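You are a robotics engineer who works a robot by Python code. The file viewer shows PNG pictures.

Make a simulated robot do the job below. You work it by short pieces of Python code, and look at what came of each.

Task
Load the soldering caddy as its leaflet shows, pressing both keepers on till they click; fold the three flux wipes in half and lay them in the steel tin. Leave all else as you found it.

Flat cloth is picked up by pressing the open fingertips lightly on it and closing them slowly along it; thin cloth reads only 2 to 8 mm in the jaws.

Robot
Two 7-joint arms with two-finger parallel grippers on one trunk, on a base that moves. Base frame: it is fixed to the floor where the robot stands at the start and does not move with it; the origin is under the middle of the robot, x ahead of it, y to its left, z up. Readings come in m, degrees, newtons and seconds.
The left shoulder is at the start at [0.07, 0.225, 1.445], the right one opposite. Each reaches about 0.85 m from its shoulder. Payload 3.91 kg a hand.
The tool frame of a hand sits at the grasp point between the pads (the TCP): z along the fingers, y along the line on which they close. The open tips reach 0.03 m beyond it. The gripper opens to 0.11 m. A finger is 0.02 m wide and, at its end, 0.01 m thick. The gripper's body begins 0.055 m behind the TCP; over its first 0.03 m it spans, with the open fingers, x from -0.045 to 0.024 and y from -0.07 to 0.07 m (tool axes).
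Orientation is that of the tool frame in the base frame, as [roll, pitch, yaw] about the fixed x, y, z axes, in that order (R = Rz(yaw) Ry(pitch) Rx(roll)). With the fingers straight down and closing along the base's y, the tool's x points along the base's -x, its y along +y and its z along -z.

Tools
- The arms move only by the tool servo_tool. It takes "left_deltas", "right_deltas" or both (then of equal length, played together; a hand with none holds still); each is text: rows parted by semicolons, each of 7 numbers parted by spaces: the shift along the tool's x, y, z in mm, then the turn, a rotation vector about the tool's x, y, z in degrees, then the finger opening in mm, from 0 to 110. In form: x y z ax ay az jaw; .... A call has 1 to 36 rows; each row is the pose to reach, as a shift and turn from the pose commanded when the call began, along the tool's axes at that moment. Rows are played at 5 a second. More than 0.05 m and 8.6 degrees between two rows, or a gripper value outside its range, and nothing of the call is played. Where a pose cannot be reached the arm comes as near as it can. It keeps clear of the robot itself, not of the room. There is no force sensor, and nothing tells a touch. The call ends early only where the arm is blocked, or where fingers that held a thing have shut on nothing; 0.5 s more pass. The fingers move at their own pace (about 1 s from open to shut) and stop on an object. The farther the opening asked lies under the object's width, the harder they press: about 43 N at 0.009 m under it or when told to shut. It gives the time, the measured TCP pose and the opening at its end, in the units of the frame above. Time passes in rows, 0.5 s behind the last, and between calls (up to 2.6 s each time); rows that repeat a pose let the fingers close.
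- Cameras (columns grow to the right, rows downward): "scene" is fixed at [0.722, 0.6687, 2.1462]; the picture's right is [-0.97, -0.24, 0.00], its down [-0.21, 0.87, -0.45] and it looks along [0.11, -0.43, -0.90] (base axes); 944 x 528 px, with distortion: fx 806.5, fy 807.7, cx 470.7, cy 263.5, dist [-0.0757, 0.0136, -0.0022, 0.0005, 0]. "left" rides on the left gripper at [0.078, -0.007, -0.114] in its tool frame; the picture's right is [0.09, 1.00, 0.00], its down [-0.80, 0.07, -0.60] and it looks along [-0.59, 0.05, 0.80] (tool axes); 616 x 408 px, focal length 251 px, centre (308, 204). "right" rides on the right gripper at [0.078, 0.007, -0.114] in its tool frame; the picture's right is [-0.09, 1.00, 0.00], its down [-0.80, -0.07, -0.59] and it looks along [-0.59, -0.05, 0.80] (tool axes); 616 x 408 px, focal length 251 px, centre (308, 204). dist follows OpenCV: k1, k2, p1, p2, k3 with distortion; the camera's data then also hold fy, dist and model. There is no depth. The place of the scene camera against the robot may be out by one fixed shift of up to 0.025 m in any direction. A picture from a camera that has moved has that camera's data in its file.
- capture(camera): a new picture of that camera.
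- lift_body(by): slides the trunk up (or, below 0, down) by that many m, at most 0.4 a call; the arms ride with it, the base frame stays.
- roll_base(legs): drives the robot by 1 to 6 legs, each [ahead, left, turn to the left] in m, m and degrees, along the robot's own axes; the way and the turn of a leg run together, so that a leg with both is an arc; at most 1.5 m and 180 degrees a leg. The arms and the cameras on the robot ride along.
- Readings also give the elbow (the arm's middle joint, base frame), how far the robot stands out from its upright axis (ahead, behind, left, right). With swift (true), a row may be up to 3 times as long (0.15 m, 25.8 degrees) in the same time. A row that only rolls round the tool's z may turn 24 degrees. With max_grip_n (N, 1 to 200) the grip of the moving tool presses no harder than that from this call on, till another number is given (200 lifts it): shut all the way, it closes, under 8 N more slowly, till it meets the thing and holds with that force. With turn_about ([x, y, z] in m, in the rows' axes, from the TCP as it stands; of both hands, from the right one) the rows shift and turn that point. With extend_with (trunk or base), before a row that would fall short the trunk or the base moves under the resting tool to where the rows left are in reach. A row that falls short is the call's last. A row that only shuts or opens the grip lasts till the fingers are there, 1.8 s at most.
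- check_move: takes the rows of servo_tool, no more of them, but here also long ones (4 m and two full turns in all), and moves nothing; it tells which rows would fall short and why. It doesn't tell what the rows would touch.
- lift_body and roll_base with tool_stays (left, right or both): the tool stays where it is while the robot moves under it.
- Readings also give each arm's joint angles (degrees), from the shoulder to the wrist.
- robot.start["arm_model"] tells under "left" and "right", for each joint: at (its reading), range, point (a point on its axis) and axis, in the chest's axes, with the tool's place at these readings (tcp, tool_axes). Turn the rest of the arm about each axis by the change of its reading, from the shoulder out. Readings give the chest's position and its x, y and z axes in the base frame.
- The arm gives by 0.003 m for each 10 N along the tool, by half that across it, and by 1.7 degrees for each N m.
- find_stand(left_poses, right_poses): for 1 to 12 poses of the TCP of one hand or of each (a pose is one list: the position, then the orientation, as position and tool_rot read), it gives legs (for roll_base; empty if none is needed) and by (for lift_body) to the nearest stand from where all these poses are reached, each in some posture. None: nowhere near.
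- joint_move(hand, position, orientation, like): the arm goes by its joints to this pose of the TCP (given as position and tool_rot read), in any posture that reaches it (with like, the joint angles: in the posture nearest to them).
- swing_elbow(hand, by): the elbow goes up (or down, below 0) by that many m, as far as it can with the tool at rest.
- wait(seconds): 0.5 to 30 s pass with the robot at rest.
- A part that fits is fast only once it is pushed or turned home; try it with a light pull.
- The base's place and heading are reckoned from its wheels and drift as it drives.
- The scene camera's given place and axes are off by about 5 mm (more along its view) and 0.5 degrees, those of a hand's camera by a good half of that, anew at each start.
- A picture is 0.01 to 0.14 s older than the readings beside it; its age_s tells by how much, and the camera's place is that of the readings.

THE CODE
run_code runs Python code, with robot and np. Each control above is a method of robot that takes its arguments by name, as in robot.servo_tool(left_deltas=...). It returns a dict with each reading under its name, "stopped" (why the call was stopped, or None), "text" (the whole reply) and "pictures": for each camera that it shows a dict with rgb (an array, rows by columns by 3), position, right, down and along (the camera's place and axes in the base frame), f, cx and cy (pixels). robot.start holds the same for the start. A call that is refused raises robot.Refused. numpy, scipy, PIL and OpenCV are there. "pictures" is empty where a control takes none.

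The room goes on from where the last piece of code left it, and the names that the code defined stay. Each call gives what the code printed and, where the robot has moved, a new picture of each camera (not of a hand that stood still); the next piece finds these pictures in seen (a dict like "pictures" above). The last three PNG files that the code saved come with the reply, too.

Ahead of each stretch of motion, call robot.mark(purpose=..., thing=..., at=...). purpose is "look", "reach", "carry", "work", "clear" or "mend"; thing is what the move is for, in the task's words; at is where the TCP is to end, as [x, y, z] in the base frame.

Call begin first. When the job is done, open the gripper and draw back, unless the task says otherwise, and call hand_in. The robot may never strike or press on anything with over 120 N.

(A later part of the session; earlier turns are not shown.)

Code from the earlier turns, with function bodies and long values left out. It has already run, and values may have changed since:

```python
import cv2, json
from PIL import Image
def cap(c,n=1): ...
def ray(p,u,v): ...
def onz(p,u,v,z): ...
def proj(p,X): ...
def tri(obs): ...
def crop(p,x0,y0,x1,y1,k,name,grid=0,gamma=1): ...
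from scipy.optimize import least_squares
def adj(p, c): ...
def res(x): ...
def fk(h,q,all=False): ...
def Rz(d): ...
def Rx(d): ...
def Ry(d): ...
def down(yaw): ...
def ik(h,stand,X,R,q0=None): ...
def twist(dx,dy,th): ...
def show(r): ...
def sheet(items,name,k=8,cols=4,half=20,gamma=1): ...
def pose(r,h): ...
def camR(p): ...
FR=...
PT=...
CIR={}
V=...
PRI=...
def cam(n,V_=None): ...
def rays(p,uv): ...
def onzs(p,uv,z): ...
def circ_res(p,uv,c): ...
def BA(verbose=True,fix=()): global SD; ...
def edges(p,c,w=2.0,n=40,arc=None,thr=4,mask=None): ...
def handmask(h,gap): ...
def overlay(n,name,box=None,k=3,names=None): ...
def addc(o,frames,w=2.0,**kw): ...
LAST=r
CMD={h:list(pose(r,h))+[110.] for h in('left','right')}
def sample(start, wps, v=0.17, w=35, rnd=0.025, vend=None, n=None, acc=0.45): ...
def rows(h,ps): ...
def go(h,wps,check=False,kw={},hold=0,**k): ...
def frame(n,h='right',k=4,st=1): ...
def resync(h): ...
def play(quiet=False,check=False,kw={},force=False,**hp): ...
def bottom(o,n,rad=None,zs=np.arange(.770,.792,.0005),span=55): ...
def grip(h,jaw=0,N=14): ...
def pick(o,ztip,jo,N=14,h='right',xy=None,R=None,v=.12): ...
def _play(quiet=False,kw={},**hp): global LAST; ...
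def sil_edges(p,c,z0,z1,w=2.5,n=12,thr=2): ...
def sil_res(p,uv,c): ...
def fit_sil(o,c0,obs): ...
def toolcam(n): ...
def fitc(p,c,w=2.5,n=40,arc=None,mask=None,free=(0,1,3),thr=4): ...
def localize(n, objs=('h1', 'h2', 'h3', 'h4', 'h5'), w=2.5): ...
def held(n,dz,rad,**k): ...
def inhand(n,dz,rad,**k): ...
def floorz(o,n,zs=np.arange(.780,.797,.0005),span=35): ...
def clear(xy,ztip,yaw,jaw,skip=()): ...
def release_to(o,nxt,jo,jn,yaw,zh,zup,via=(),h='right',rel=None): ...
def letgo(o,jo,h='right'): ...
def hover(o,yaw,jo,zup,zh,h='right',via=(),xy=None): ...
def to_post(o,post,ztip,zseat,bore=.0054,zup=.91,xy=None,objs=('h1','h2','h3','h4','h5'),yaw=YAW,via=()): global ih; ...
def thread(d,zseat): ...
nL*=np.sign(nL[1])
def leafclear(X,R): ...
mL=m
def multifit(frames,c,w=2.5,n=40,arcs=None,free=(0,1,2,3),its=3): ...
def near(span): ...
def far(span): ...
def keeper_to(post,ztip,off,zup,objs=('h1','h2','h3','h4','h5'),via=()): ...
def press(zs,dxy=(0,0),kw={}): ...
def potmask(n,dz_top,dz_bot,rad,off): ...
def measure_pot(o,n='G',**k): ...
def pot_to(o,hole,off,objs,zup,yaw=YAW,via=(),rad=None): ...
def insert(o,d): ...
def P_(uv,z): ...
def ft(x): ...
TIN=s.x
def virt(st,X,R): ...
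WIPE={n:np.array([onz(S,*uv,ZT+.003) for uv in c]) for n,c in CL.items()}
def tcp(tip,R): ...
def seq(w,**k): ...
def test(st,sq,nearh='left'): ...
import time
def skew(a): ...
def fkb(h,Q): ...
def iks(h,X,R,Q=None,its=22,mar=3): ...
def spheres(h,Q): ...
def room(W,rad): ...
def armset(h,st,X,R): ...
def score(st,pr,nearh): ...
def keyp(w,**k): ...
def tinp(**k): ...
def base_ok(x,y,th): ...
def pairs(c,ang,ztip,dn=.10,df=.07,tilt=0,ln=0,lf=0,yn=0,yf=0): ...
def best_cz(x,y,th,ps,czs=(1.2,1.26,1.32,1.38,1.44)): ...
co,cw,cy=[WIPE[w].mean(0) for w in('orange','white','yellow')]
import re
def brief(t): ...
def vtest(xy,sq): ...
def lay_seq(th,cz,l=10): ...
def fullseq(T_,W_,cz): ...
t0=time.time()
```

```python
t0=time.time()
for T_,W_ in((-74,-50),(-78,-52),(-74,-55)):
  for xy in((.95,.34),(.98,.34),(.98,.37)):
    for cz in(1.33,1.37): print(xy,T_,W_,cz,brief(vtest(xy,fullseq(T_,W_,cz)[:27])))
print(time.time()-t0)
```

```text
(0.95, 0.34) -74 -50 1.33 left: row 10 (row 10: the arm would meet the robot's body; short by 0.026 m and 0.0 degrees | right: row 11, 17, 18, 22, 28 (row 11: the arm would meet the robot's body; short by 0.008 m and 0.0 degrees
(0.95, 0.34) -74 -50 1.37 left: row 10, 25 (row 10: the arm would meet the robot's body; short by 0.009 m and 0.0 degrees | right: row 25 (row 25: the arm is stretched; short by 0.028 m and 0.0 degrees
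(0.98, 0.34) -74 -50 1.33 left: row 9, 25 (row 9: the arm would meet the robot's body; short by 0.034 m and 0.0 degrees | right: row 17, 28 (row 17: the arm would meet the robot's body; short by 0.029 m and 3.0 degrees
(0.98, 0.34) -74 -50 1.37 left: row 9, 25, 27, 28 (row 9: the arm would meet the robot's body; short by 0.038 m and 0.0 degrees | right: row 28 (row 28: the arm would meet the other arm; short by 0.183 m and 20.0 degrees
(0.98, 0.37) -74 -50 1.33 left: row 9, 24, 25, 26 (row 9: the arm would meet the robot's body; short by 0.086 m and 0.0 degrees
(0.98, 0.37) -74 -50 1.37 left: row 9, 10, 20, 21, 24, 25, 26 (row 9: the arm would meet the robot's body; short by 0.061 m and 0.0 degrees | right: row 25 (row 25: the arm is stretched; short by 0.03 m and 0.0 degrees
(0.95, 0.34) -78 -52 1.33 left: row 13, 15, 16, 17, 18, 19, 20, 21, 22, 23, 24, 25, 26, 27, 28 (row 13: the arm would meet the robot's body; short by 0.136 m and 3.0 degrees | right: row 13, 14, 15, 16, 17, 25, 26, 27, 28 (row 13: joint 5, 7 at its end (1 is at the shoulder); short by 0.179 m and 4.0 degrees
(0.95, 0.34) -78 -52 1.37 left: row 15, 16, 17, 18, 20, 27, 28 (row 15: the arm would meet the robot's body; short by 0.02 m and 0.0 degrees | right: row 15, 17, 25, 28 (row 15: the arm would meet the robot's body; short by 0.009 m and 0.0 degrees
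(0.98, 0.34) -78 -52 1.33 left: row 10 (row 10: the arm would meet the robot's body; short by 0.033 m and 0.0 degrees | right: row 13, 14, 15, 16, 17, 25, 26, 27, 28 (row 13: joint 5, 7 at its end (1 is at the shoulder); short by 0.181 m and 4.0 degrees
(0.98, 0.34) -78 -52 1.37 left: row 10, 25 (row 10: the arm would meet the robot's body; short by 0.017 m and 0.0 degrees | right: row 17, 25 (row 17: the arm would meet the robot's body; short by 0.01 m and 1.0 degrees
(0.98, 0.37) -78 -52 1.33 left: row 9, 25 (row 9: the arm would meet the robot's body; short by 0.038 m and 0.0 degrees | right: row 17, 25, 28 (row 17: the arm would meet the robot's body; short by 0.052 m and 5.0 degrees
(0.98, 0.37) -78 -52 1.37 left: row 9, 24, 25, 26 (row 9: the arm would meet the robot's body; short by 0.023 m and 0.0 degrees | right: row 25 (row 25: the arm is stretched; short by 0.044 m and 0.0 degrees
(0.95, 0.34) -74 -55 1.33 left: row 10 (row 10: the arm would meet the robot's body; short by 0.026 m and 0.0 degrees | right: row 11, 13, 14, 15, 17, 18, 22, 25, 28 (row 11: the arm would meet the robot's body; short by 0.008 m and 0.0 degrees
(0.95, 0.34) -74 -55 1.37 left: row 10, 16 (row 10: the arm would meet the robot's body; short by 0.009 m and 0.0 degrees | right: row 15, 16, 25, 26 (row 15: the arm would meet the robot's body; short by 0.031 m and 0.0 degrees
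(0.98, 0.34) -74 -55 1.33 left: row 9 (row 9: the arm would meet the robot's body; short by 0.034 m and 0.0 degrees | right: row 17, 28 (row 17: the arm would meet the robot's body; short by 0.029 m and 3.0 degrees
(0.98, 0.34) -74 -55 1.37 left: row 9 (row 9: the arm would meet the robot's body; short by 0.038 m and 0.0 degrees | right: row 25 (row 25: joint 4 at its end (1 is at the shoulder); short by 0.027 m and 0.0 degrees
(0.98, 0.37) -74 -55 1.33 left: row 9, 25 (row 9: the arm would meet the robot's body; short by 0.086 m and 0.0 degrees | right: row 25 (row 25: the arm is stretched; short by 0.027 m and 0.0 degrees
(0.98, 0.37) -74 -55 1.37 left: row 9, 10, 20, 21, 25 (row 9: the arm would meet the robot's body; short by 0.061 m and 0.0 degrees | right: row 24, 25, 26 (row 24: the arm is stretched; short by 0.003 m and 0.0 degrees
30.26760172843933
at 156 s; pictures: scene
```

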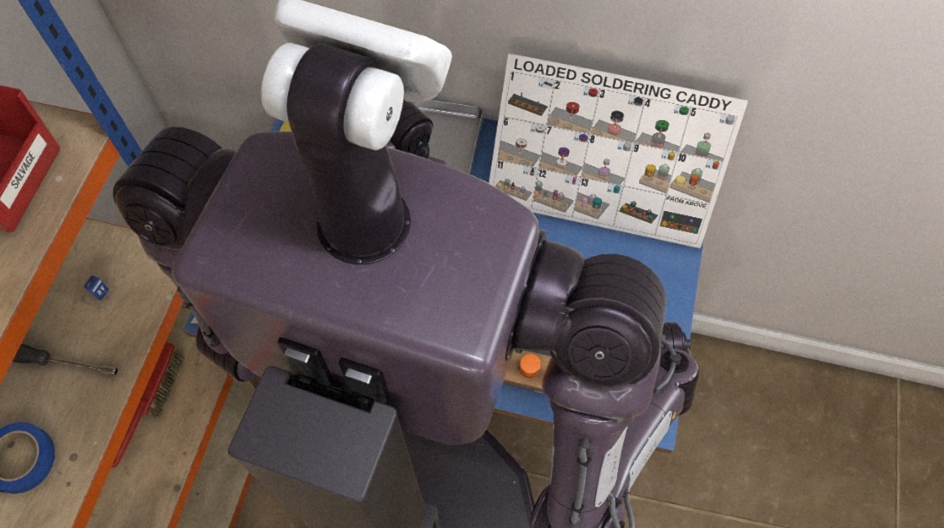

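```python
def seqA(T_,cz,l=10): return [(T_,1.445,pairs(co,-3.8,.86)),(T_,1.445,pairs(co,-3.8,.78)),(T_,1.445,pairs(co,-3.8,.90)),(T_,1.445,pairs([1.05,-.04],-1,.91,lf=8,ln=8)),(T_,cz,pairs([1.05,-.04],-1,.91,lf=8,ln=8))]+lay_seq(T_,cz,l)+[(T_,cz,pairs([1.0,-.17],1.5,.86,lf=l,ln=l)),(T_,cz,pairs([1.07,-.12],-2,.86,lf=5,ln=5))]
for T_ in(-74,-78,-82):
  for xy in((.92,.34),(.92,.37),(.94,.355)):
    for cz in(1.33,1.37): print(xy,T_,cz,brief(vtest(xy,seqA(T_,cz))),[round(float(score((*xy,th,c_),p,'left')[0]),3) for th,c_,p in seqA(T_,cz)[5:9]])
```

```text
(0.92, 0.34) -74 1.33 every row is in reach [0.014, 0.015, 0.015, 0.006]
(0.92, 0.34) -74 1.37 every row is in reach [0.015, 0.015, 0.015, 0.006]
(0.92, 0.37) -74 1.33 left: row 10 (row 10: the arm would meet the robot's body; short by 0.026 m and 0.0 degrees [0.015, 0.015, 0.015, 0.006]
(0.92, 0.37) -74 1.37 every row is in reach [0.015, 0.015, 0.015, 0.006]
(0.94, 0.355) -74 1.33 left: row 10 (row 10: the arm would meet the robot's body; short by 0.033 m and 0.0 degrees [0.015, 0.015, 0.015, 0.006]
(0.94, 0.355) -74 1.37 left: row 9 (row 9: the arm would meet the robot's body; short by 0.019 m and 0.0 degrees [0.015, 0.015, 0.015, 0.006]
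(0.92, 0.34) -78 1.33 right: row 7 (row 7: the arm would meet the robot's body; short by 0.011 m and 0.0 degrees [0.013, 0.015, 0.015, 0.006]
(0.92, 0.34) -78 1.37 right: row 7 (row 7: the arm would meet the robot's body; short by 0.019 m and 0.0 degrees [0.015, 0.015, 0.015, 0.006]
(0.92, 0.37) -78 1.33 right: row 7 (row 7: the arm would meet the robot's body; short by 0.037 m and 1.0 degrees [0.015, 0.015, 0.015, 0.006]
(0.92, 0.37) -78 1.37 right: row 7 (row 7: the arm would meet the robot's body; short by 0.009 m and 0.0 degrees [-1.0, -0.009, 0.005, 0.006]
(0.94, 0.355) -78 1.33 right: row 7 (row 7: the arm would meet the robot's body; short by 0.008 m and 0.0 degrees [0.015, 0.015, 0.015, 0.006]
(0.94, 0.355) -78 1.37 every row is in reach [0.015, 0.015, 0.015, 0.006]
(0.92, 0.34) -82 1.33 right: row 7 (row 7: the arm would meet the robot's body; short by 0.036 m and 1.0 degrees [0.011, 0.015, 0.015, 0.006]
(0.92, 0.34) -82 1.37 right: row 7, 8 (row 7: the arm would meet the robot's body; short by 0.046 m and 1.0 degrees [-1.0, 0.012, 0.015, 0.006]
(0.92, 0.37) -82 1.33 right: row 7, 8 (row 7: the arm would meet the robot's body; short by 0.061 m and 1.0 degrees [-1.0, -0.005, 0.015, 0.006]
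(0.92, 0.37) -82 1.37 right: row 7, 8, 9, 12 (row 7: the arm would meet the robot's body; short by 0.046 m and 1.0 degrees [-1.0, -1.0, -1.0, 0.006]
(0.94, 0.355) -82 1.33 right: row 7 (row 7: the arm would meet the robot's body; short by 0.03 m and 1.0 degrees [0.015, 0.015, 0.015, 0.006]
(0.94, 0.355) -82 1.37 right: row 7 (row 7: the arm would meet the robot's body; short by 0.037 m and 1.0 degrees [0.003, 0.01, 0.014, 0.006]
at 156 s; pictures: scene
```

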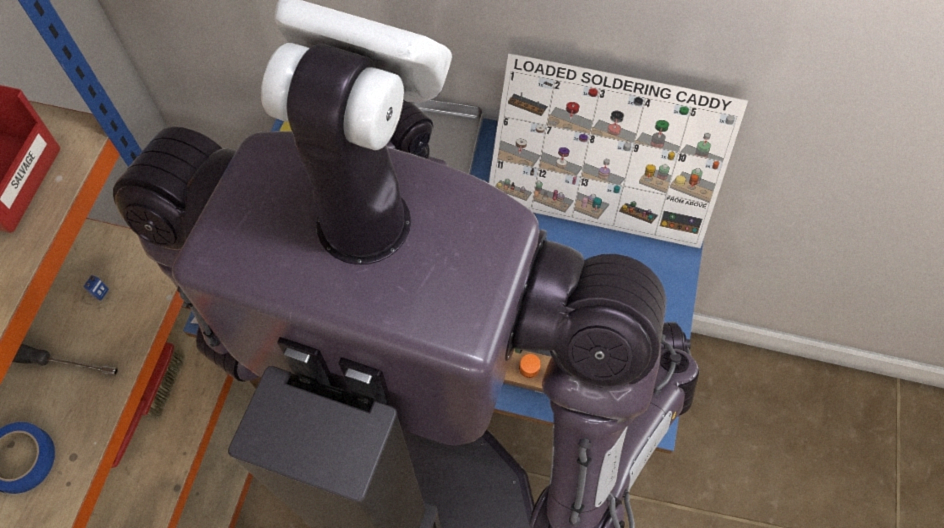

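```python
def seqA(T_,cz,l=10): return [(T_,cz,pairs(co,-3.8,.84)),(T_,cz,pairs(co,-3.8,.78)),(T_,cz,pairs(co+[0,-.005,0],-3.8,.885)),(T_,cz,pairs([1.03,-.02],-2,.91,lf=8,ln=8)),(T_,cz,pairs([1.06,-.10],-1,.91,lf=8,ln=8))]+lay_seq(T_,cz,l)+[(T_,cz,pairs([1.0,-.17],1.5,.86,lf=l,ln=l)),(T_,cz,pairs([1.07,-.12],-2,.86,lf=5,ln=5))]
for T_ in(-72,-75):
  for xy in((.915,.34),(.915,.355),(.93,.345)):
    for cz in(1.36,1.39,1.41): print(xy,T_,cz,brief(vtest(xy,seqA(T_,cz))))
```

```text
(0.915, 0.34) -72 1.36 every row is in reach
(0.915, 0.34) -72 1.39 every row is in reach
(0.915, 0.34) -72 1.41 every row is in reach
(0.915, 0.355) -72 1.36 every row is in reach
(0.915, 0.355) -72 1.39 every row is in reach
(0.915, 0.355) -72 1.41 left: row 9 (row 9: the arm would meet the robot's body; short by 0.025 m and 0.0 degrees
(0.93, 0.345) -72 1.36 left: row 10 (row 10: the arm would meet the robot's body; short by 0.007 m and 0.0 degrees
(0.93, 0.345) -72 1.39 left: row 9 (row 9: the arm would meet the robot's body; short by 0.019 m and 0.0 degrees
(0.93, 0.345) -72 1.41 left: row 9 (row 9: the arm would meet the robot's body; short by 0.025 m and 0.0 degrees
(0.915, 0.34) -75 1.36 every row is in reach
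(0.915, 0.34) -75 1.39 every row is in reach
(0.915, 0.34) -75 1.41 every row is in reach
(0.915, 0.355) -75 1.36 every row is in reach
(0.915, 0.355) -75 1.39 every row is in reach
(0.915, 0.355) -75 1.41 every row is in reach
(0.93, 0.345) -75 1.36 every row is in reach
(0.93, 0.345) -75 1.39 every row is in reach
(0.93, 0.345) -75 1.41 every row is in reach
at 156 s; pictures: scene
```

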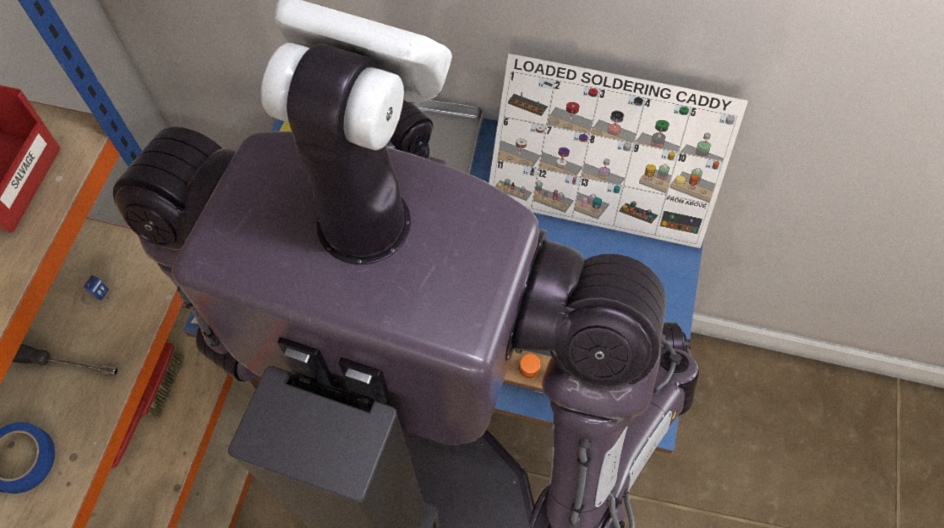

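```python
X=CMD['right'][0]
robot.mark(purpose='clear',thing='teal pot',at=[.62,.11,.975])
r=go('right',[([X[0],X[1],.90],None,None),([.62,.11,.975],None,50)],rnd=.02)
frame('R22'); crop(cam('R22'),100,0,616,260,2,'a.png')
def base_to(x,y,th,stays=None):
    global LAST
    c=np.array(LAST['chest position']); hd=np.degrees(np.arctan2(LAST['chest axes'][0][1],LAST['chest axes'][0][0]))
    d=Rz(-hd)@[x-c[0],y-c[1],0]; kw={} if stays is None else dict(tool_stays=stays)
    r=robot.roll_base(legs=[twist(float(d[0]),float(d[1]),float(th-hd))],**kw); LAST=r
    print({k:v for k,v in r.items() if k in('stopped','robot x, y, heading','chest position','left_position','right_position','left_elbow','right_elbow','left_finger_gap','right_finger_gap') or k not in robot.start})
    return r
robot.mark(purpose='reach',thing='orange flux wipe',at=[.996,.03,.81])
r=base_to(.918,.345,-74.5)
```

```text
right 8 rows; at [0.6197 0.1101 0.9753] err mm [-0.3  0.1  0.3] deg [-0.2 -0.2  0.2] gap 0.0502 q [-25.  -8.  12. 119. -25. -93.   6.] el [0.719, 0.453, 1.166] chest 1.4444
{'stopped': None, 'left_position': [1.1157, 0.026, 1.0418], 'left_finger_gap': 0.1099, 'left_elbow': [1.135, 0.376, 1.147], 'right_position': [0.764, -0.0235, 0.9756], 'right_finger_gap': 0.0502, 'right_elbow': [0.727, 0.332, 1.166], 'robot x, y, heading': [0.917, 0.3502, -75.1], 'chest position': [0.9195, 0.3428, 1.4444]}
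at 161 s; pictures: scene, right, left, a.png
```

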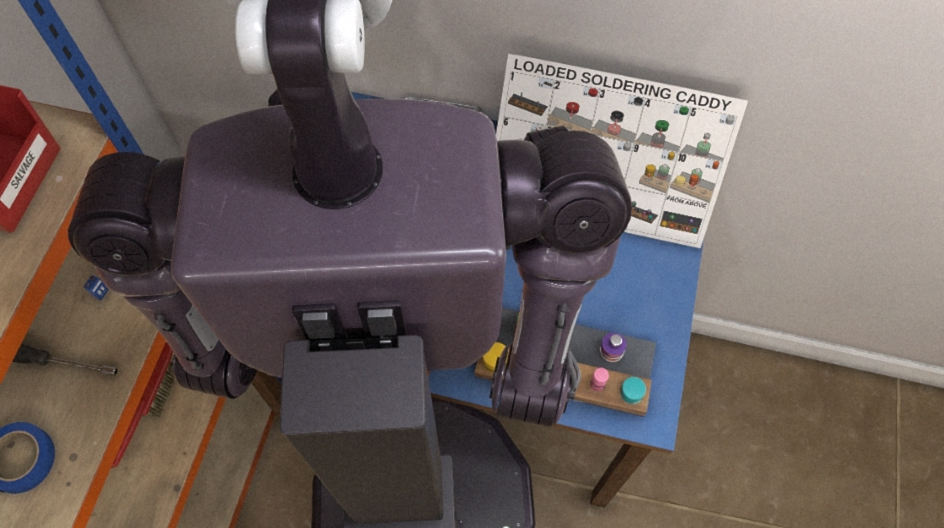

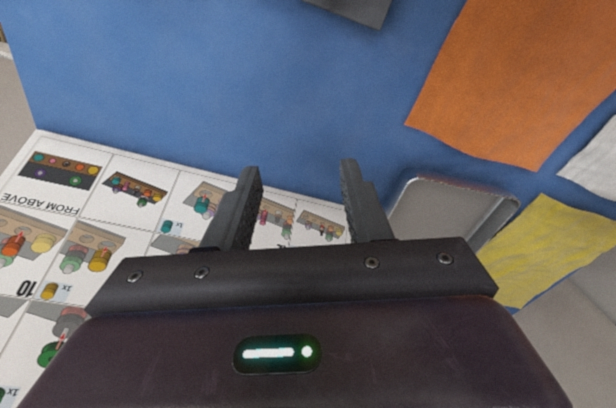

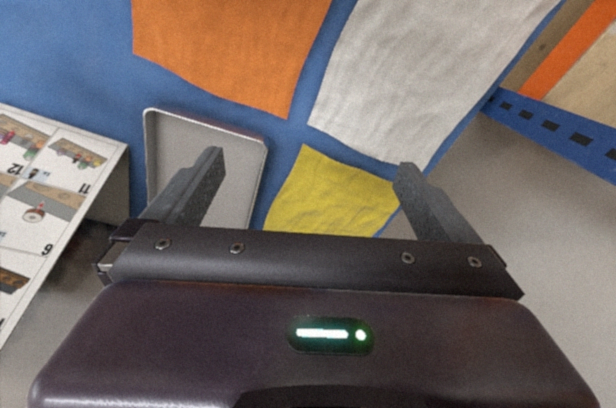

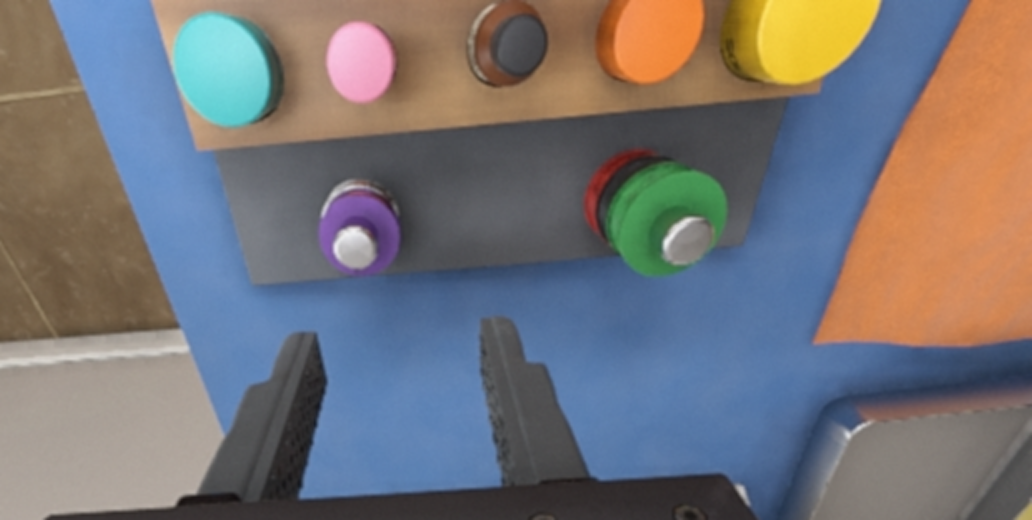

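```python
def trunk(by,stays=None):
    global LAST
    r=robot.lift_body(by=by,**({} if stays is None else dict(tool_stays=stays))); LAST=r
    print({k:v for k,v in r.items() if k in('stopped','robot x, y, heading','chest position','left_position','right_position','left_elbow','right_elbow') or k not in robot.start}); return r
r=trunk(-.06)
frame('R23',st=2); frame('L23','left',st=2); resync('left'); resync('right')
it=[]
for n in('R23','L23'):
    for k_ in('O2','O1','W2','Y3','W1','Y4','lc','lc2','plate2'):
        uv=proj(cam(n),V['p_'+k_])[0]
        if 5<uv[0]<610 and 5<uv[1]<400 and not FR[n]['mask'][int(uv[1]),int(uv[0])]: print(n,k_,np.round(uv,1)); it.append((cam(n),*uv))
sheet(it,'a.png',k=9,half=18,cols=4)
```

```text
{'stopped': None, 'left_position': [1.1153, 0.0265, 0.9831], 'left_elbow': [1.134, 0.376, 1.087], 'right_position': [0.7636, -0.0232, 0.9164], 'right_elbow': [0.728, 0.332, 1.106], 'robot x, y, heading': [0.9171, 0.3501, -75.1], 'chest position': [0.9191, 0.3435, 1.3843]}
R23 O2 [420.6 142.6]
R23 O1 [574.8 197.1]
R23 W2 [596.1 199.1]
R23 Y3 [577.3 219.3]
R23 plate2 [394.7  31.5]
L23 O2 [101.3  58.6]
L23 O1 [281.7 134.4]
L23 W2 [305.3 139.2]
L23 Y3 [300.3 160.4]
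L23 lc2 [102.1 161.3]
at 162 s; pictures: scene, right, left, t.png, a.png
```

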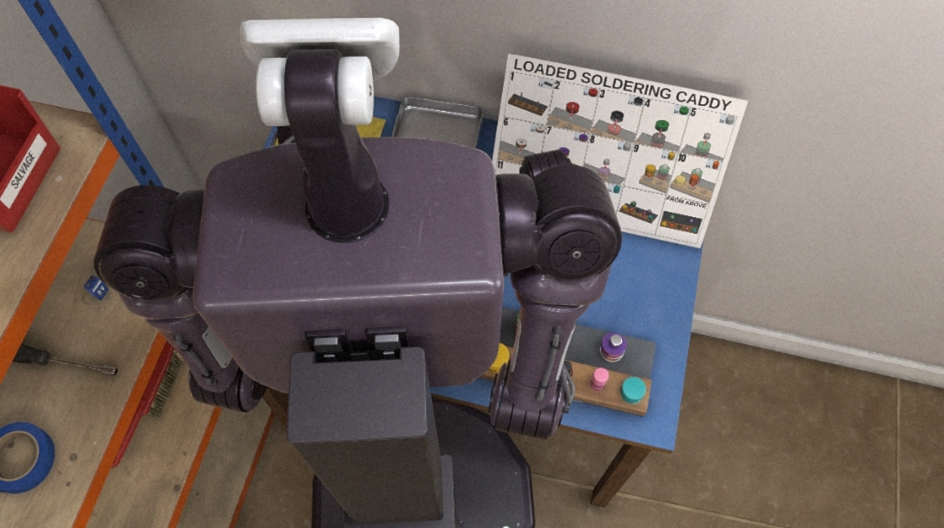

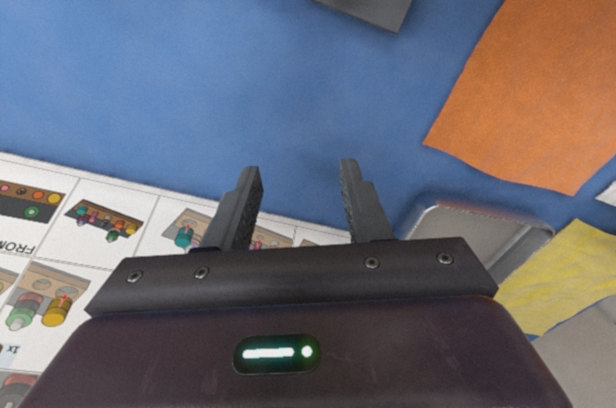

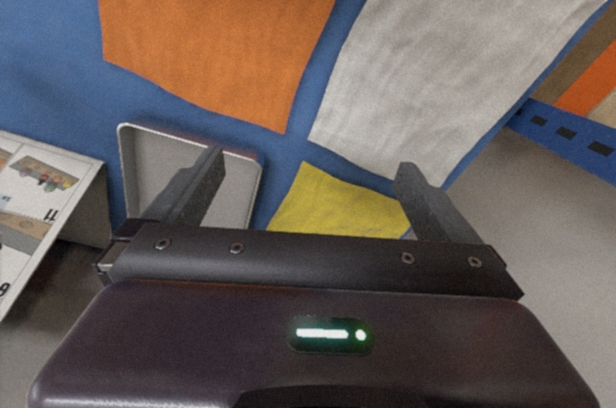

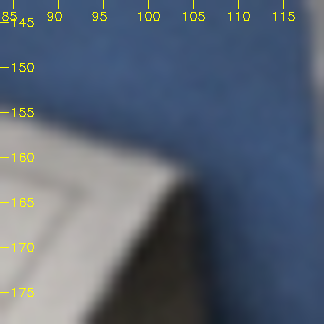

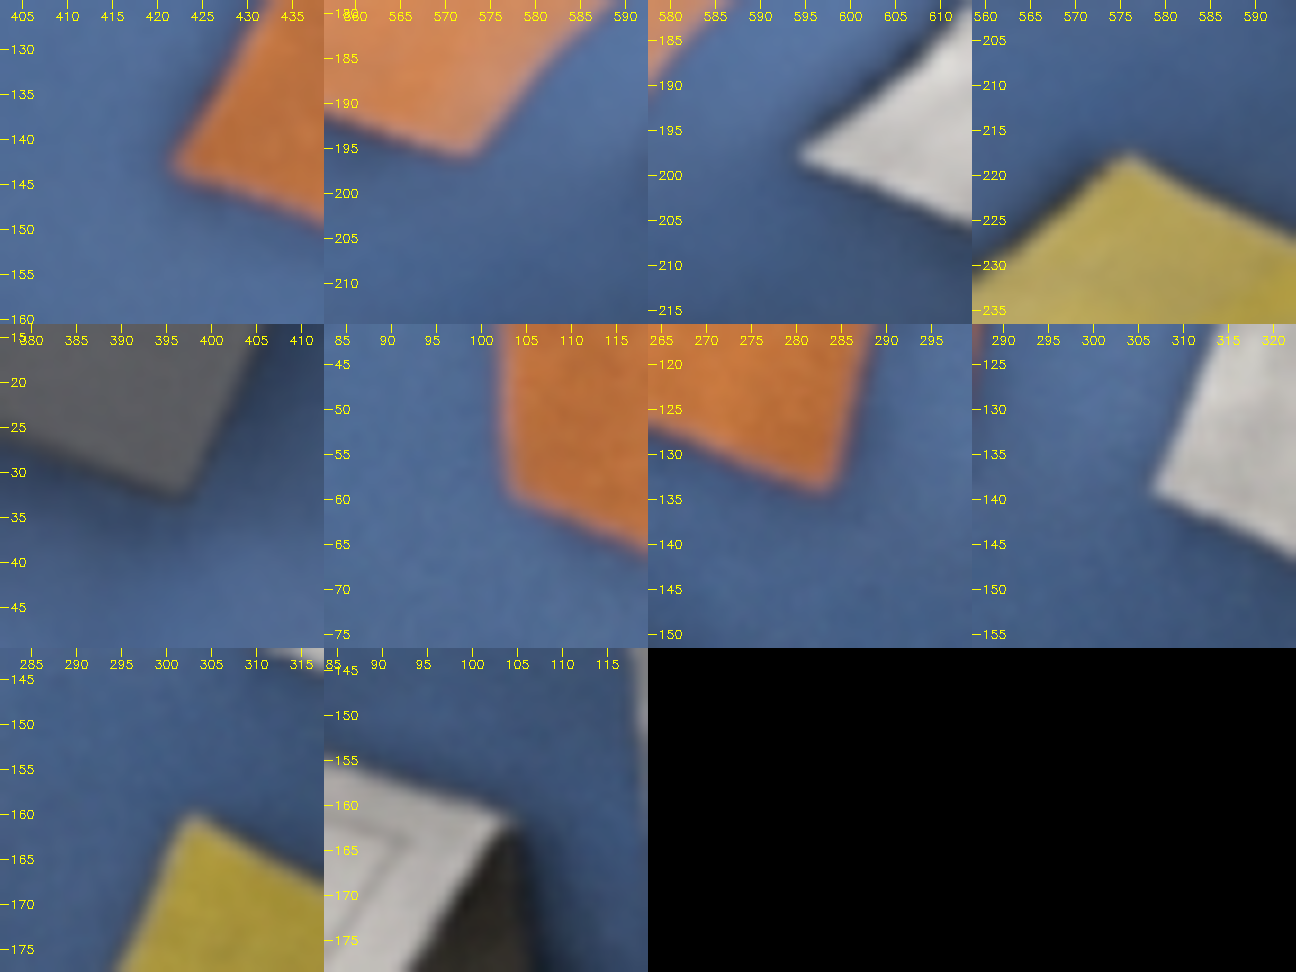

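```python
for n,o in {'R23':dict(O2=(421.3,143),O1=(573,196),W2=(593.8,197.8),Y3=(576,217.3),plate2=(397.3,32.8)),'L23':dict(O2=(103,59.3),O1=(283.8,134.3),W2=(306.3,139.2),Y3=(302.4,159.8),lc2=(104.3,161.3))}.items():
    for k_,uv in o.items(): PT[k_][n]=uv
PT['O2']['R17']=(363,100.3)
PT['O3']=dict(S0=(426,383.5),R16=(326.5,62.5))
V['st2']=np.zeros(3); PRI['st2']=(np.zeros(3),np.array([.01,.01,.02]))
for n in list(FR):
    if not any(n in o for o in PT.values()) and not any(n in o for o in CIR.values()) and n in('G','H','I','K0','P0','P1','Q0','Q1'): FR.pop(n); V.pop('n_'+n,None); PRI.pop('n_'+n,None)
BA(verbose=False,fix=('o_k1','o_k2','o_bot')); print('st2',V['st2']*1000,SD['st2']*1000,V['c_left']*1000,V['c_right']*1000)
for k_ in('O2','O1','O3','W2','W1','Y3','Y4','lc2'): print(k_,np.round(V['p_'+k_],4))
def ortho(p,z,box=(.86,1.38,-.39,.28),res=.0008):
    xs=np.arange(box[1],box[0],-res); ys=np.arange(box[2],box[3],res); gx,gy=np.meshgrid(xs,ys)
    Xw=np.stack([gx.ravel(),gy.ravel(),np.full(gx.size,z)],1); uv=proj(p,Xw).astype(np.float32); uv[((Xw-p['position'])@p['along'])<.02]=-9
    a=cv2.remap(p['rgb'],uv[:,0].reshape(gx.shape),uv[:,1].reshape(gx.shape),cv2.INTER_CUBIC)
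    for x in np.arange(np.ceil(box[0]*20)/20,box[1],.05):
        c=int((box[1]-x)/res); cv2.line(a,(c,0),(c,10),(255,255,0),1); cv2.putText(a,'%.2f'%x,(c-14,22),0,.4,(255,255,0),1)
    for y in np.arange(np.ceil(box[2]*20)/20,box[3],.05):
        c=int((y-box[2])/res); cv2.line(a,(0,c),(10,c),(255,255,0),1); cv2.putText(a,'%.2f'%y,(12,c+4),0,.4,(255,255,0),1)
    return a,xs,ys
S=cam('S0'); a,xs,ys=ortho(S,.783); hsv=cv2.cvtColor(a,cv2.COLOR_RGB2HSV); notblue=(a[...,0].astype(int)-a[...,2])>-15
MID={}
for w,c in WIPE.items():
    poly=np.stack([(1.38-c[:,0])/.0008,(c[:,1]+.39)/.0008],1).astype(np.int32); m=np.zeros(a.shape[:2],np.uint8); cv2.fillConvexPoly(m,cv2.convexHull(poly),1); m=cv2.dilate(m,np.ones((23,23),np.uint8))&notblue
    m=cv2.morphologyEx(m.astype(np.uint8),cv2.MORPH_OPEN,np.ones((9,9),np.uint8)); n_,lab_=cv2.connectedComponents(m); m=lab_==lab_[tuple(poly.mean(0).astype(int)[::-1])]
    rr=np.where(m.any(1))[0][25:-25]; lo=np.array([xs[np.where(m[i])[0][-1]] for i in rr]); hi=np.array([xs[np.where(m[i])[0][0]] for i in rr]); f=np.polyfit(ys[rr],(lo+hi)/2,1)
    yy,xx=np.where(m); cc=np.array([xs[xx].mean(),ys[yy].mean()]); col=int((1.38-cc[0])/.0008); yr=ys[np.where(m[:,col])[0][[0,-1]]]
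    MID[w]=(cc,-np.degrees(np.arctan(f[0]))); print(w,np.round(cc,4),'ang',round(MID[w][1],1),'width',round((hi-lo).mean(),3),'y ends at mid',np.round(yr,3))
    cv2.drawContours(a,cv2.findContours(m.astype(np.uint8),0,1)[0],-1,(255,0,0),1)
b,_,_=ortho(cam('L23'),.783)
Image.fromarray(np.hstack([a,b])).save('a.png')
```

```text
st2 [-1.8314184   0.13166922 -2.3877219 ] [0.77419788 0.76128688 2.5492316 ] [-3.03211171  3.03566618  0.02161682 -5.61699914  6.86513739  1.14665382] [ 4.43860613 -0.32177529 -0.71956167  1.8548179   5.87712815 -2.24245121]
O2 [ 0.8881 -0.0164  0.7832]
O1 [ 1.0984 -0.03    0.7844]
O3 [0.9046 0.2323 0.7846]
W2 [ 1.129  -0.0266  0.7822]
W1 [ 1.3387 -0.0399  0.7843]
Y3 [ 1.1332 -0.0567  0.7833]
Y4 [ 1.3408 -0.0685  0.7901]
lc2 [ 0.8746 -0.154   0.7819]
yellow [ 1.2274 -0.1923] ang -5.0 width 0.214 y ends at mid [-0.322 -0.067]
white [1.2391 0.088 ] ang -4.7 width 0.209 y ends at mid [-0.04   0.212]
orange [0.9989 0.0981] ang -4.8 width 0.213 y ends at mid [-0.032  0.224]
at 162 s; pictures: a.png
```

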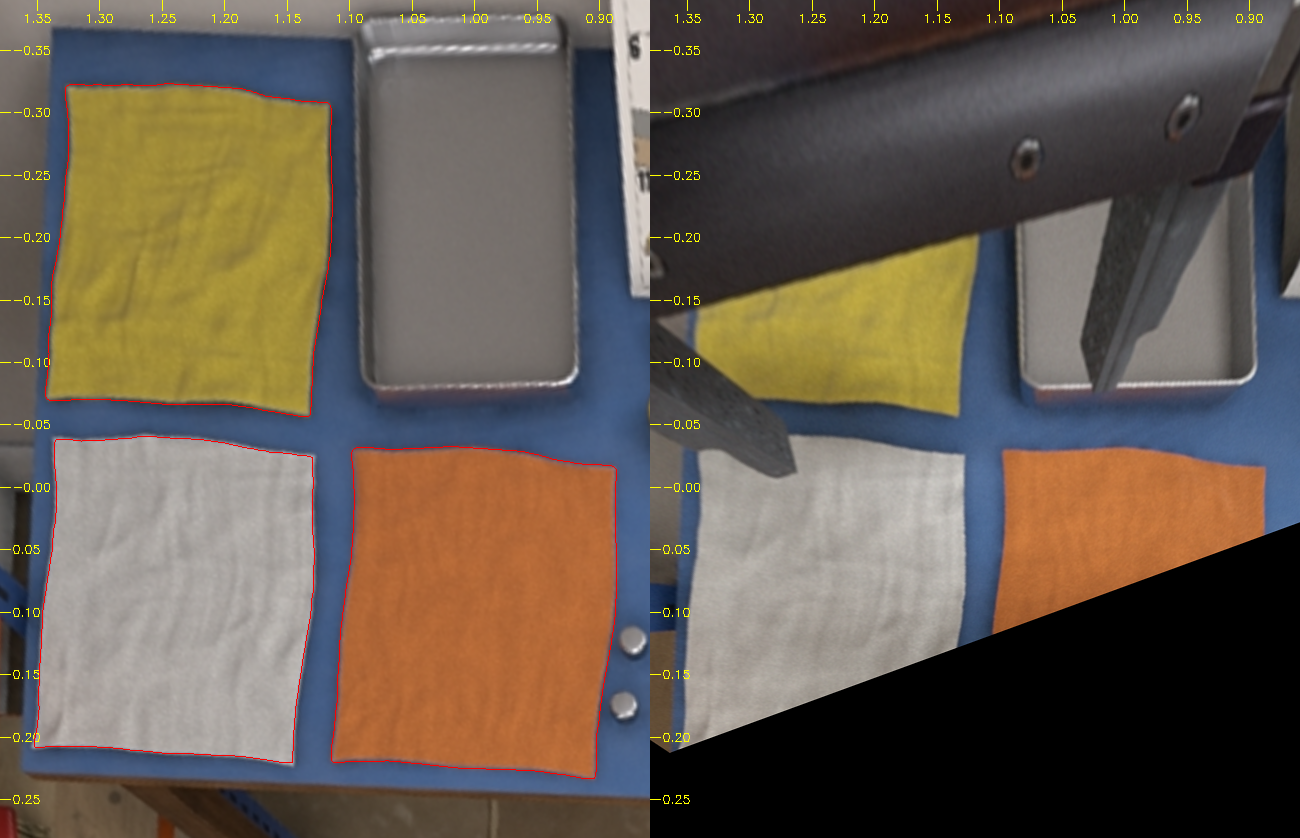

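```python
CIR.pop('bot',None); PT.pop('bot',None); V.pop('p_bot',None)
BA(verbose=False,fix=('o_k1','o_k2','o_bot')); print('st2',V['st2']*1000,V['c_left']*1000,V['c_right']*1000,V['o_h3'])
for k_ in('O2','O1','O3','W2','W1','Y3','Y4','lc2'): print(k_,np.round(V['p_'+k_],4))
S=cam('S0'); a,xs,ys=ortho(S,.783); notblue=(a[...,0].astype(int)-a[...,2])>-15
for w,c in WIPE.items():
    poly=np.stack([(1.38-c[:,0])/.0008,(c[:,1]+.39)/.0008],1).astype(np.int32); m=np.zeros(a.shape[:2],np.uint8); cv2.fillConvexPoly(m,cv2.convexHull(poly),1); m=cv2.dilate(m,np.ones((23,23),np.uint8))&notblue
    m=cv2.morphologyEx(m.astype(np.uint8),cv2.MORPH_OPEN,np.ones((9,9),np.uint8)); n_,lab_=cv2.connectedComponents(m); m=lab_==lab_[tuple(poly.mean(0).astype(int)[::-1])]
    rr=np.where(m.any(1))[0][25:-25]; lo=np.array([xs[np.where(m[i])[0][-1]] for i in rr]); hi=np.array([xs[np.where(m[i])[0][0]] for i in rr]); f=np.polyfit(ys[rr],(lo+hi)/2,1)
    yy,xx=np.where(m); cc=np.array([xs[xx].mean(),ys[yy].mean()]); col=int((1.38-cc[0])/.0008); yr=ys[np.where(m[:,col])[0][[0,-1]]]
    MID[w]=(cc,-np.degrees(np.arctan(f[0]))); print(w,np.round(cc,4),'ang',round(MID[w][1],1),'width',round((hi-lo).mean(),3),'y ends at mid',np.round(yr,3))
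ob={'R17':dict(n=[(440,163.5),(560,149.5)],l=[(399,190),(396.5,215)],r=[(600,180),(530,290)]),
'R21':dict(n=[(470,69.5),(600,50)],l=[(419.5,110),(406,230)],r=[(600,205),(550,275)]),
'S0':dict(n=[(385,218.3),(440,226)],l=[(476,130),(462,200)],r=[(394,120),(375,195)],f=[(420,97.5),(465,104)]),
'L1':dict(n=[(300,153.5),(370,150.5)],l=[(280,175),(285,225)],r=[(388,165),(380,225)])}
s=least_squares(ft,TIN); TIN=s.x; print('tin',np.round(TIN,4))
o_,d_=ray(S,508.5,54); print('leaflet top corner',o_+d_*((mL-o_)@nL)/(d_@nL))
ST='st2'
def told(X,R):
    x,y,a=V[ST]; Q=Rz(-np.degrees(a)); c0=np.array([.8,0,0]); return Q@(np.array(X)-c0-[x,y,0])+c0,Q@R
def sample2(wl,wr,n=None,**k):
    N=n or max(len(sample(CMD['left'],wl,**k)),len(sample(CMD['right'],wr,**k)))
    return dict(left=sample(CMD['left'],wl,n=N,**k),right=sample(CMD['right'],wr,n=N,**k))
def both(prs,jaw=None,**k):
    jw=jaw if isinstance(jaw,(list,tuple)) else [jaw]*len(prs)
    return sample2([(*told(*p[0]),j) for p,j in zip(prs,jw)],[(*told(*p[1]),j) for p,j in zip(prs,jw)],**k)
co,ao=MID['orange']
H0=pairs(co,ao,.815)
hp=sample2([(*told(H0[0][0]+[.06,-.03,.085],down(-88)),60),(*told(*H0[0]),46)],[(*told(np.array([.87,0,.905]),down(-85)),48),(*told(*H0[1]),46)],v=.15)
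print(len(hp['left']),play(check=True,**hp))
```

```text
st2 [-1.63662044  0.38337794 -3.43250199] [-2.6681525   0.09603977  0.76103913 -4.51499354  5.28842625  2.31462283] [ 4.32941959 -3.23044572 -0.04240135  3.5531351   5.11297607 -0.6049054 ] [0.67330791 0.18114743 0.80708131 0.01535124]
O2 [ 0.8875 -0.0138  0.7812]
O1 [ 1.0975 -0.028   0.7822]
O3 [0.9045 0.2347 0.7843]
W2 [ 1.1281 -0.0247  0.78  ]
W1 [ 1.3372 -0.0384  0.7822]
Y3 [ 1.1322 -0.0548  0.7811]
Y4 [ 1.3393 -0.0669  0.7879]
lc2 [ 0.8737 -0.151   0.78  ]
yellow [ 1.2249 -0.1888] ang -5.1 width 0.213 y ends at mid [-0.319 -0.064]
white [1.2372 0.0903] ang -4.8 width 0.208 y ends at mid [-0.037  0.214]
orange [0.9979 0.1007] ang -4.9 width 0.212 y ends at mid [-0.03   0.227]
tin [ 1.0018 -0.2066  1.502   0.1687  0.2892  0.8115]
leaflet top corner [ 0.86622638 -0.30012411  1.04061193]
11 every row is in reach
at 162 s; pictures: scene
```

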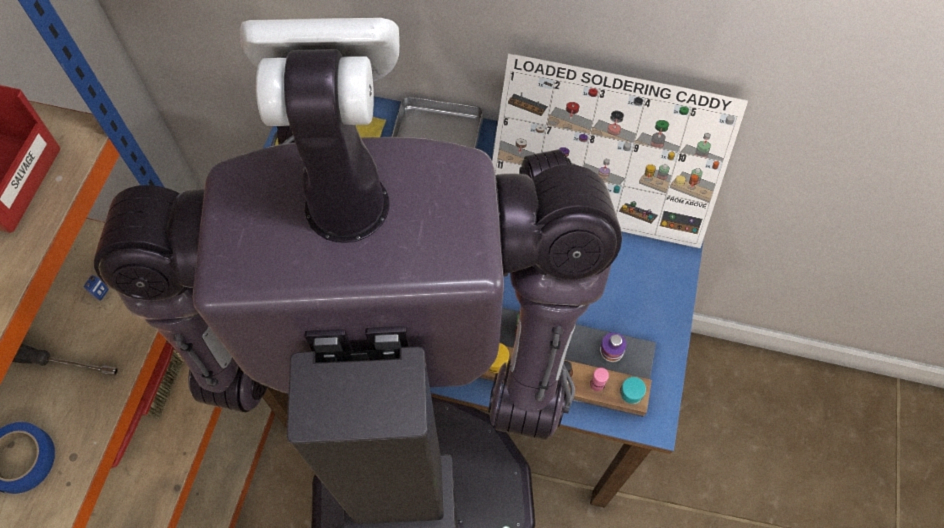

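```python
DN,DF=.097,.073
H0=pairs(co,ao,.805,DN,DF)
hp=sample2([(*told(H0[0][0]+[.06,-.03,.085],down(-88)),60),(*told(*H0[0]),46)],[(*told(np.array([.87,0,.905]),down(-85)),48),(*told(*H0[1]),46)],v=.15)
robot.mark(purpose='reach',thing='orange flux wipe',at=[float(a) for a in H0[1][0]])
r=play(**hp)
frame('R24',st=2); frame('L24','left',st=2)
Image.fromarray(np.hstack([ortho(cam(n),.781,box=(.85,1.16,-.1,.28),res=.0005)[0] for n in('L24','R24')])).save('a.png')
```

```text
left 11 rows; at [1.0073 0.198  0.8348] err mm [ 0.1  0.3 -0.2] deg [0.1 0.1 0.2] gap 0.047 q [-15.  29. -58. 110. -10. -78.  53.] el [1.267, 0.428, 1.121] chest 1.3843
right 11 rows; at [0.9929 0.0288 0.834 ] err mm [-0.2  0.6 -1. ] deg [-0.1  0.2 -0.1] gap 0.047 q [ -6.   6. -40.  92.  -0. -84.  60.] el [0.7, 0.232, 1.085] chest 1.3843
at 165 s; pictures: scene, right, left, a.png
```

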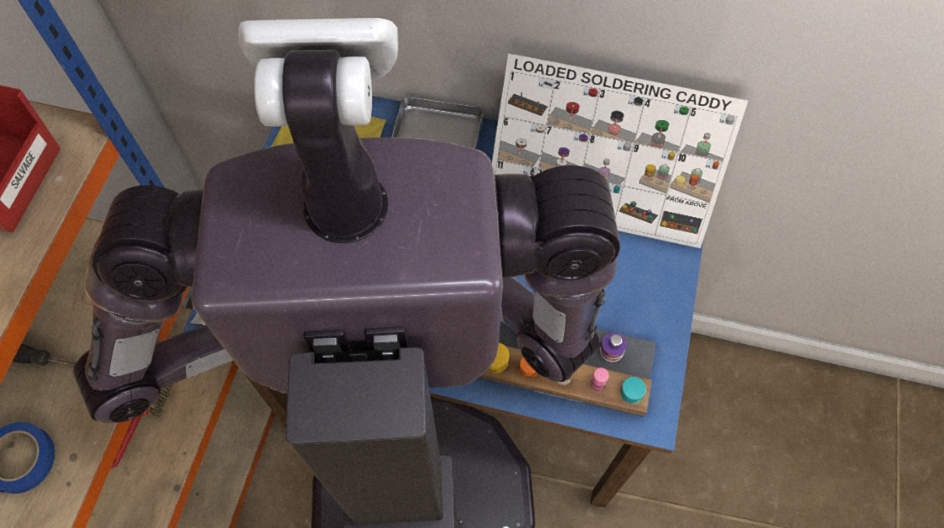

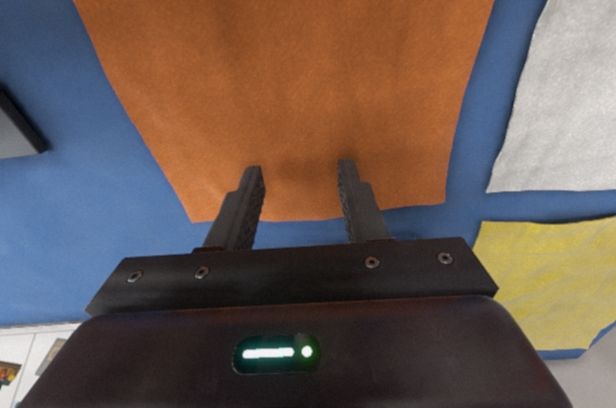

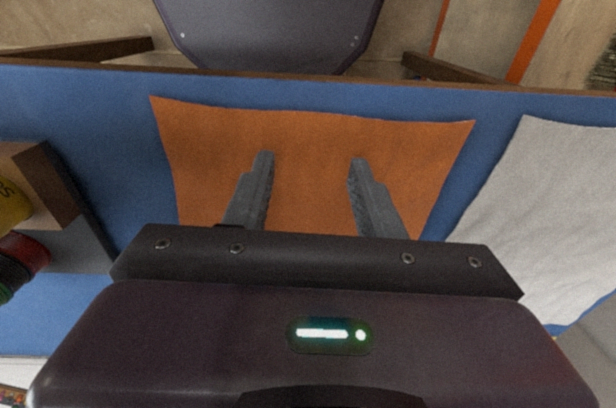

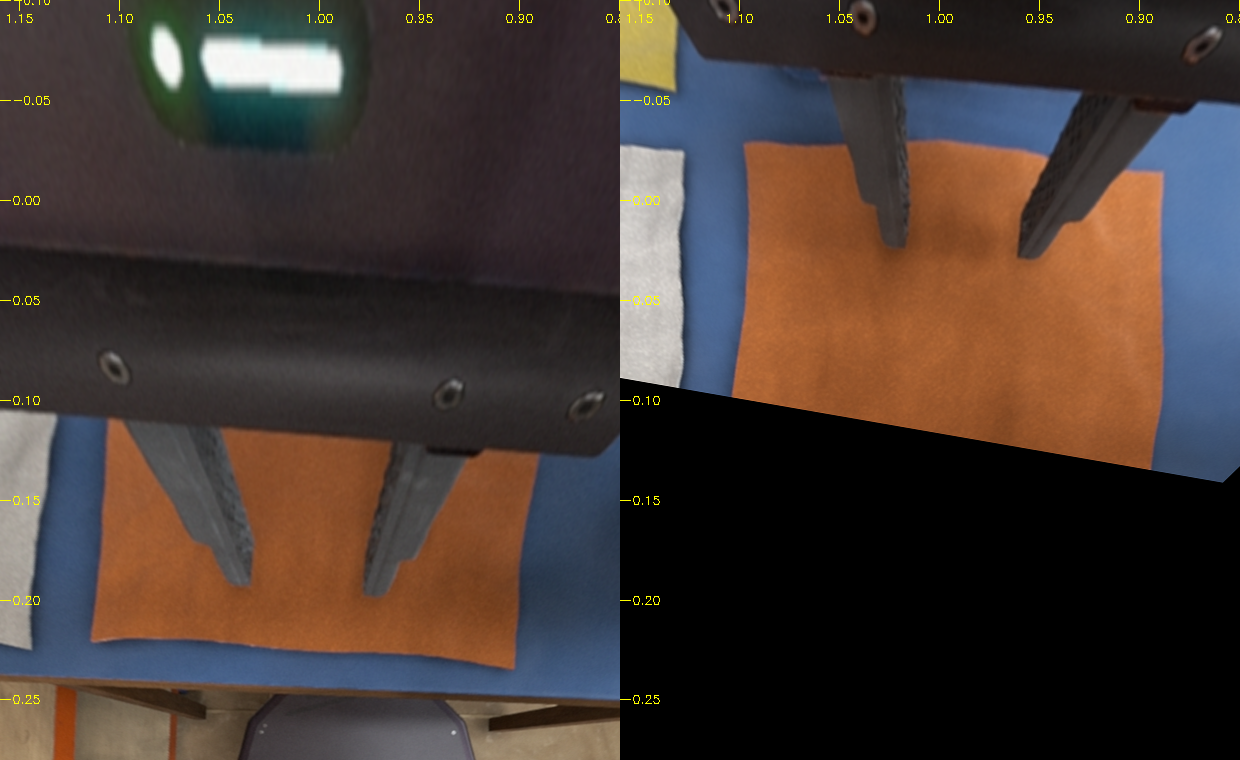

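```python
def err(h): return pose(LAST,h)[0]-CMD[h][0]
E0={h:err(h) for h in('left','right')}
def lower_to(z):
    return play(**sample2(*[[([CMD[h][0][0],CMD[h][0][1],z-E0[h][2]],None,None)] for h in('left','right')],v=.04,acc=.12))
def load(): return {h:round(float((err(h)-E0[h])[2]*1000),1) for h in E0}
robot.mark(purpose='work',thing='orange flux wipe: pinch the midline',at=[.993,.029,.808])
r=lower_to(.8083); print(load())
```

```text
left 5 rows; at [1.0062 0.1983 0.812 ] err mm [-1.   0.6  3.5] deg [-0.1  0.2 -0.2] gap 0.0455 q [-13.  29. -59. 106.  -9. -74.  52.] el [1.265, 0.42, 1.118] chest 1.3844
right 5 rows; at [0.993  0.0286 0.8114] err mm [-0.1  0.4  2.1] deg [-0.1  0.  -0.1] gap 0.0447 q [ -6.   5. -40.  87.  -0. -80.  60.] el [0.704, 0.23, 1.084] chest 1.3844
{'left': 3.7, 'right': 3.1}
at 167 s; pictures: scene, right, left
```

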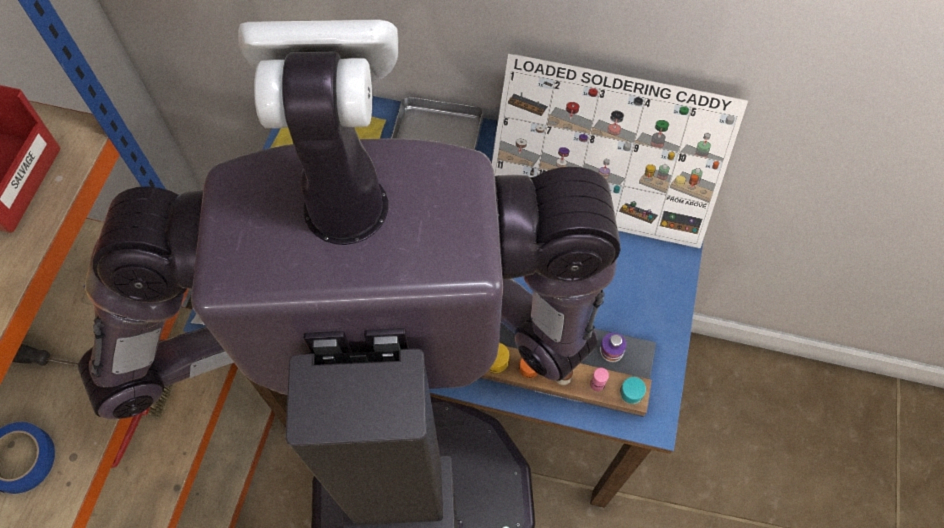

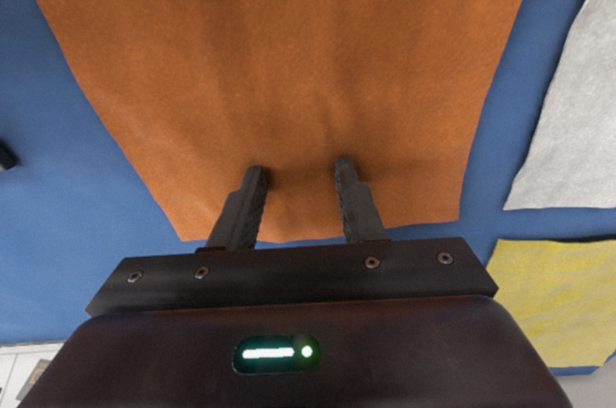

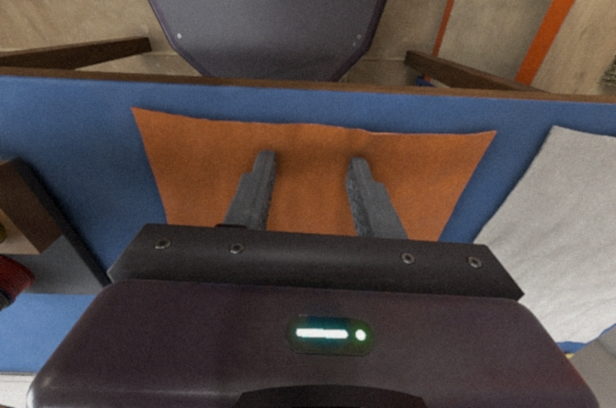

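```python
def pinch(target=1.8,js=(41,36,31,26,21,16,11,6,0),N=25):
    ld=load(); hp={}
    for h in('left','right'):
        X=CMD[h][0]+[0,0,(ld[h]-target)/1000]; hp[h]=[(X,CMD[h][1],j) for j in js]
    r=play(kw=dict(max_grip_n=N),**hp); print(load()); return r
r=pinch()
a=crop(cap('left',2),200,80,420,260,3,'a.png');b=crop(cap('right',2),190,80,410,260,3,'a.png'); Image.fromarray(np.hstack([a,b])).save('a.png')
```

```text
left 9 rows; at [1.0061 0.1975 0.812 ] err mm [-1.1 -0.2  1.6] deg [0.  0.2 0. ] gap 0.002 q [-13.  28. -59. 106.  -9. -74.  52.] el [1.265, 0.42, 1.118] chest 1.3843
right 9 rows; at [0.9936 0.0281 0.8115] err mm [ 0.5 -0.1  0.9] deg [ 0.1 -0.1 -0.3] gap 0.0023 q [ -6.   5. -40.  87.  -0. -80.  60.] el [0.705, 0.231, 1.084] chest 1.3843
{'left': 1.8, 'right': 1.9}
at 171 s; pictures: scene, right, left, a.png
```

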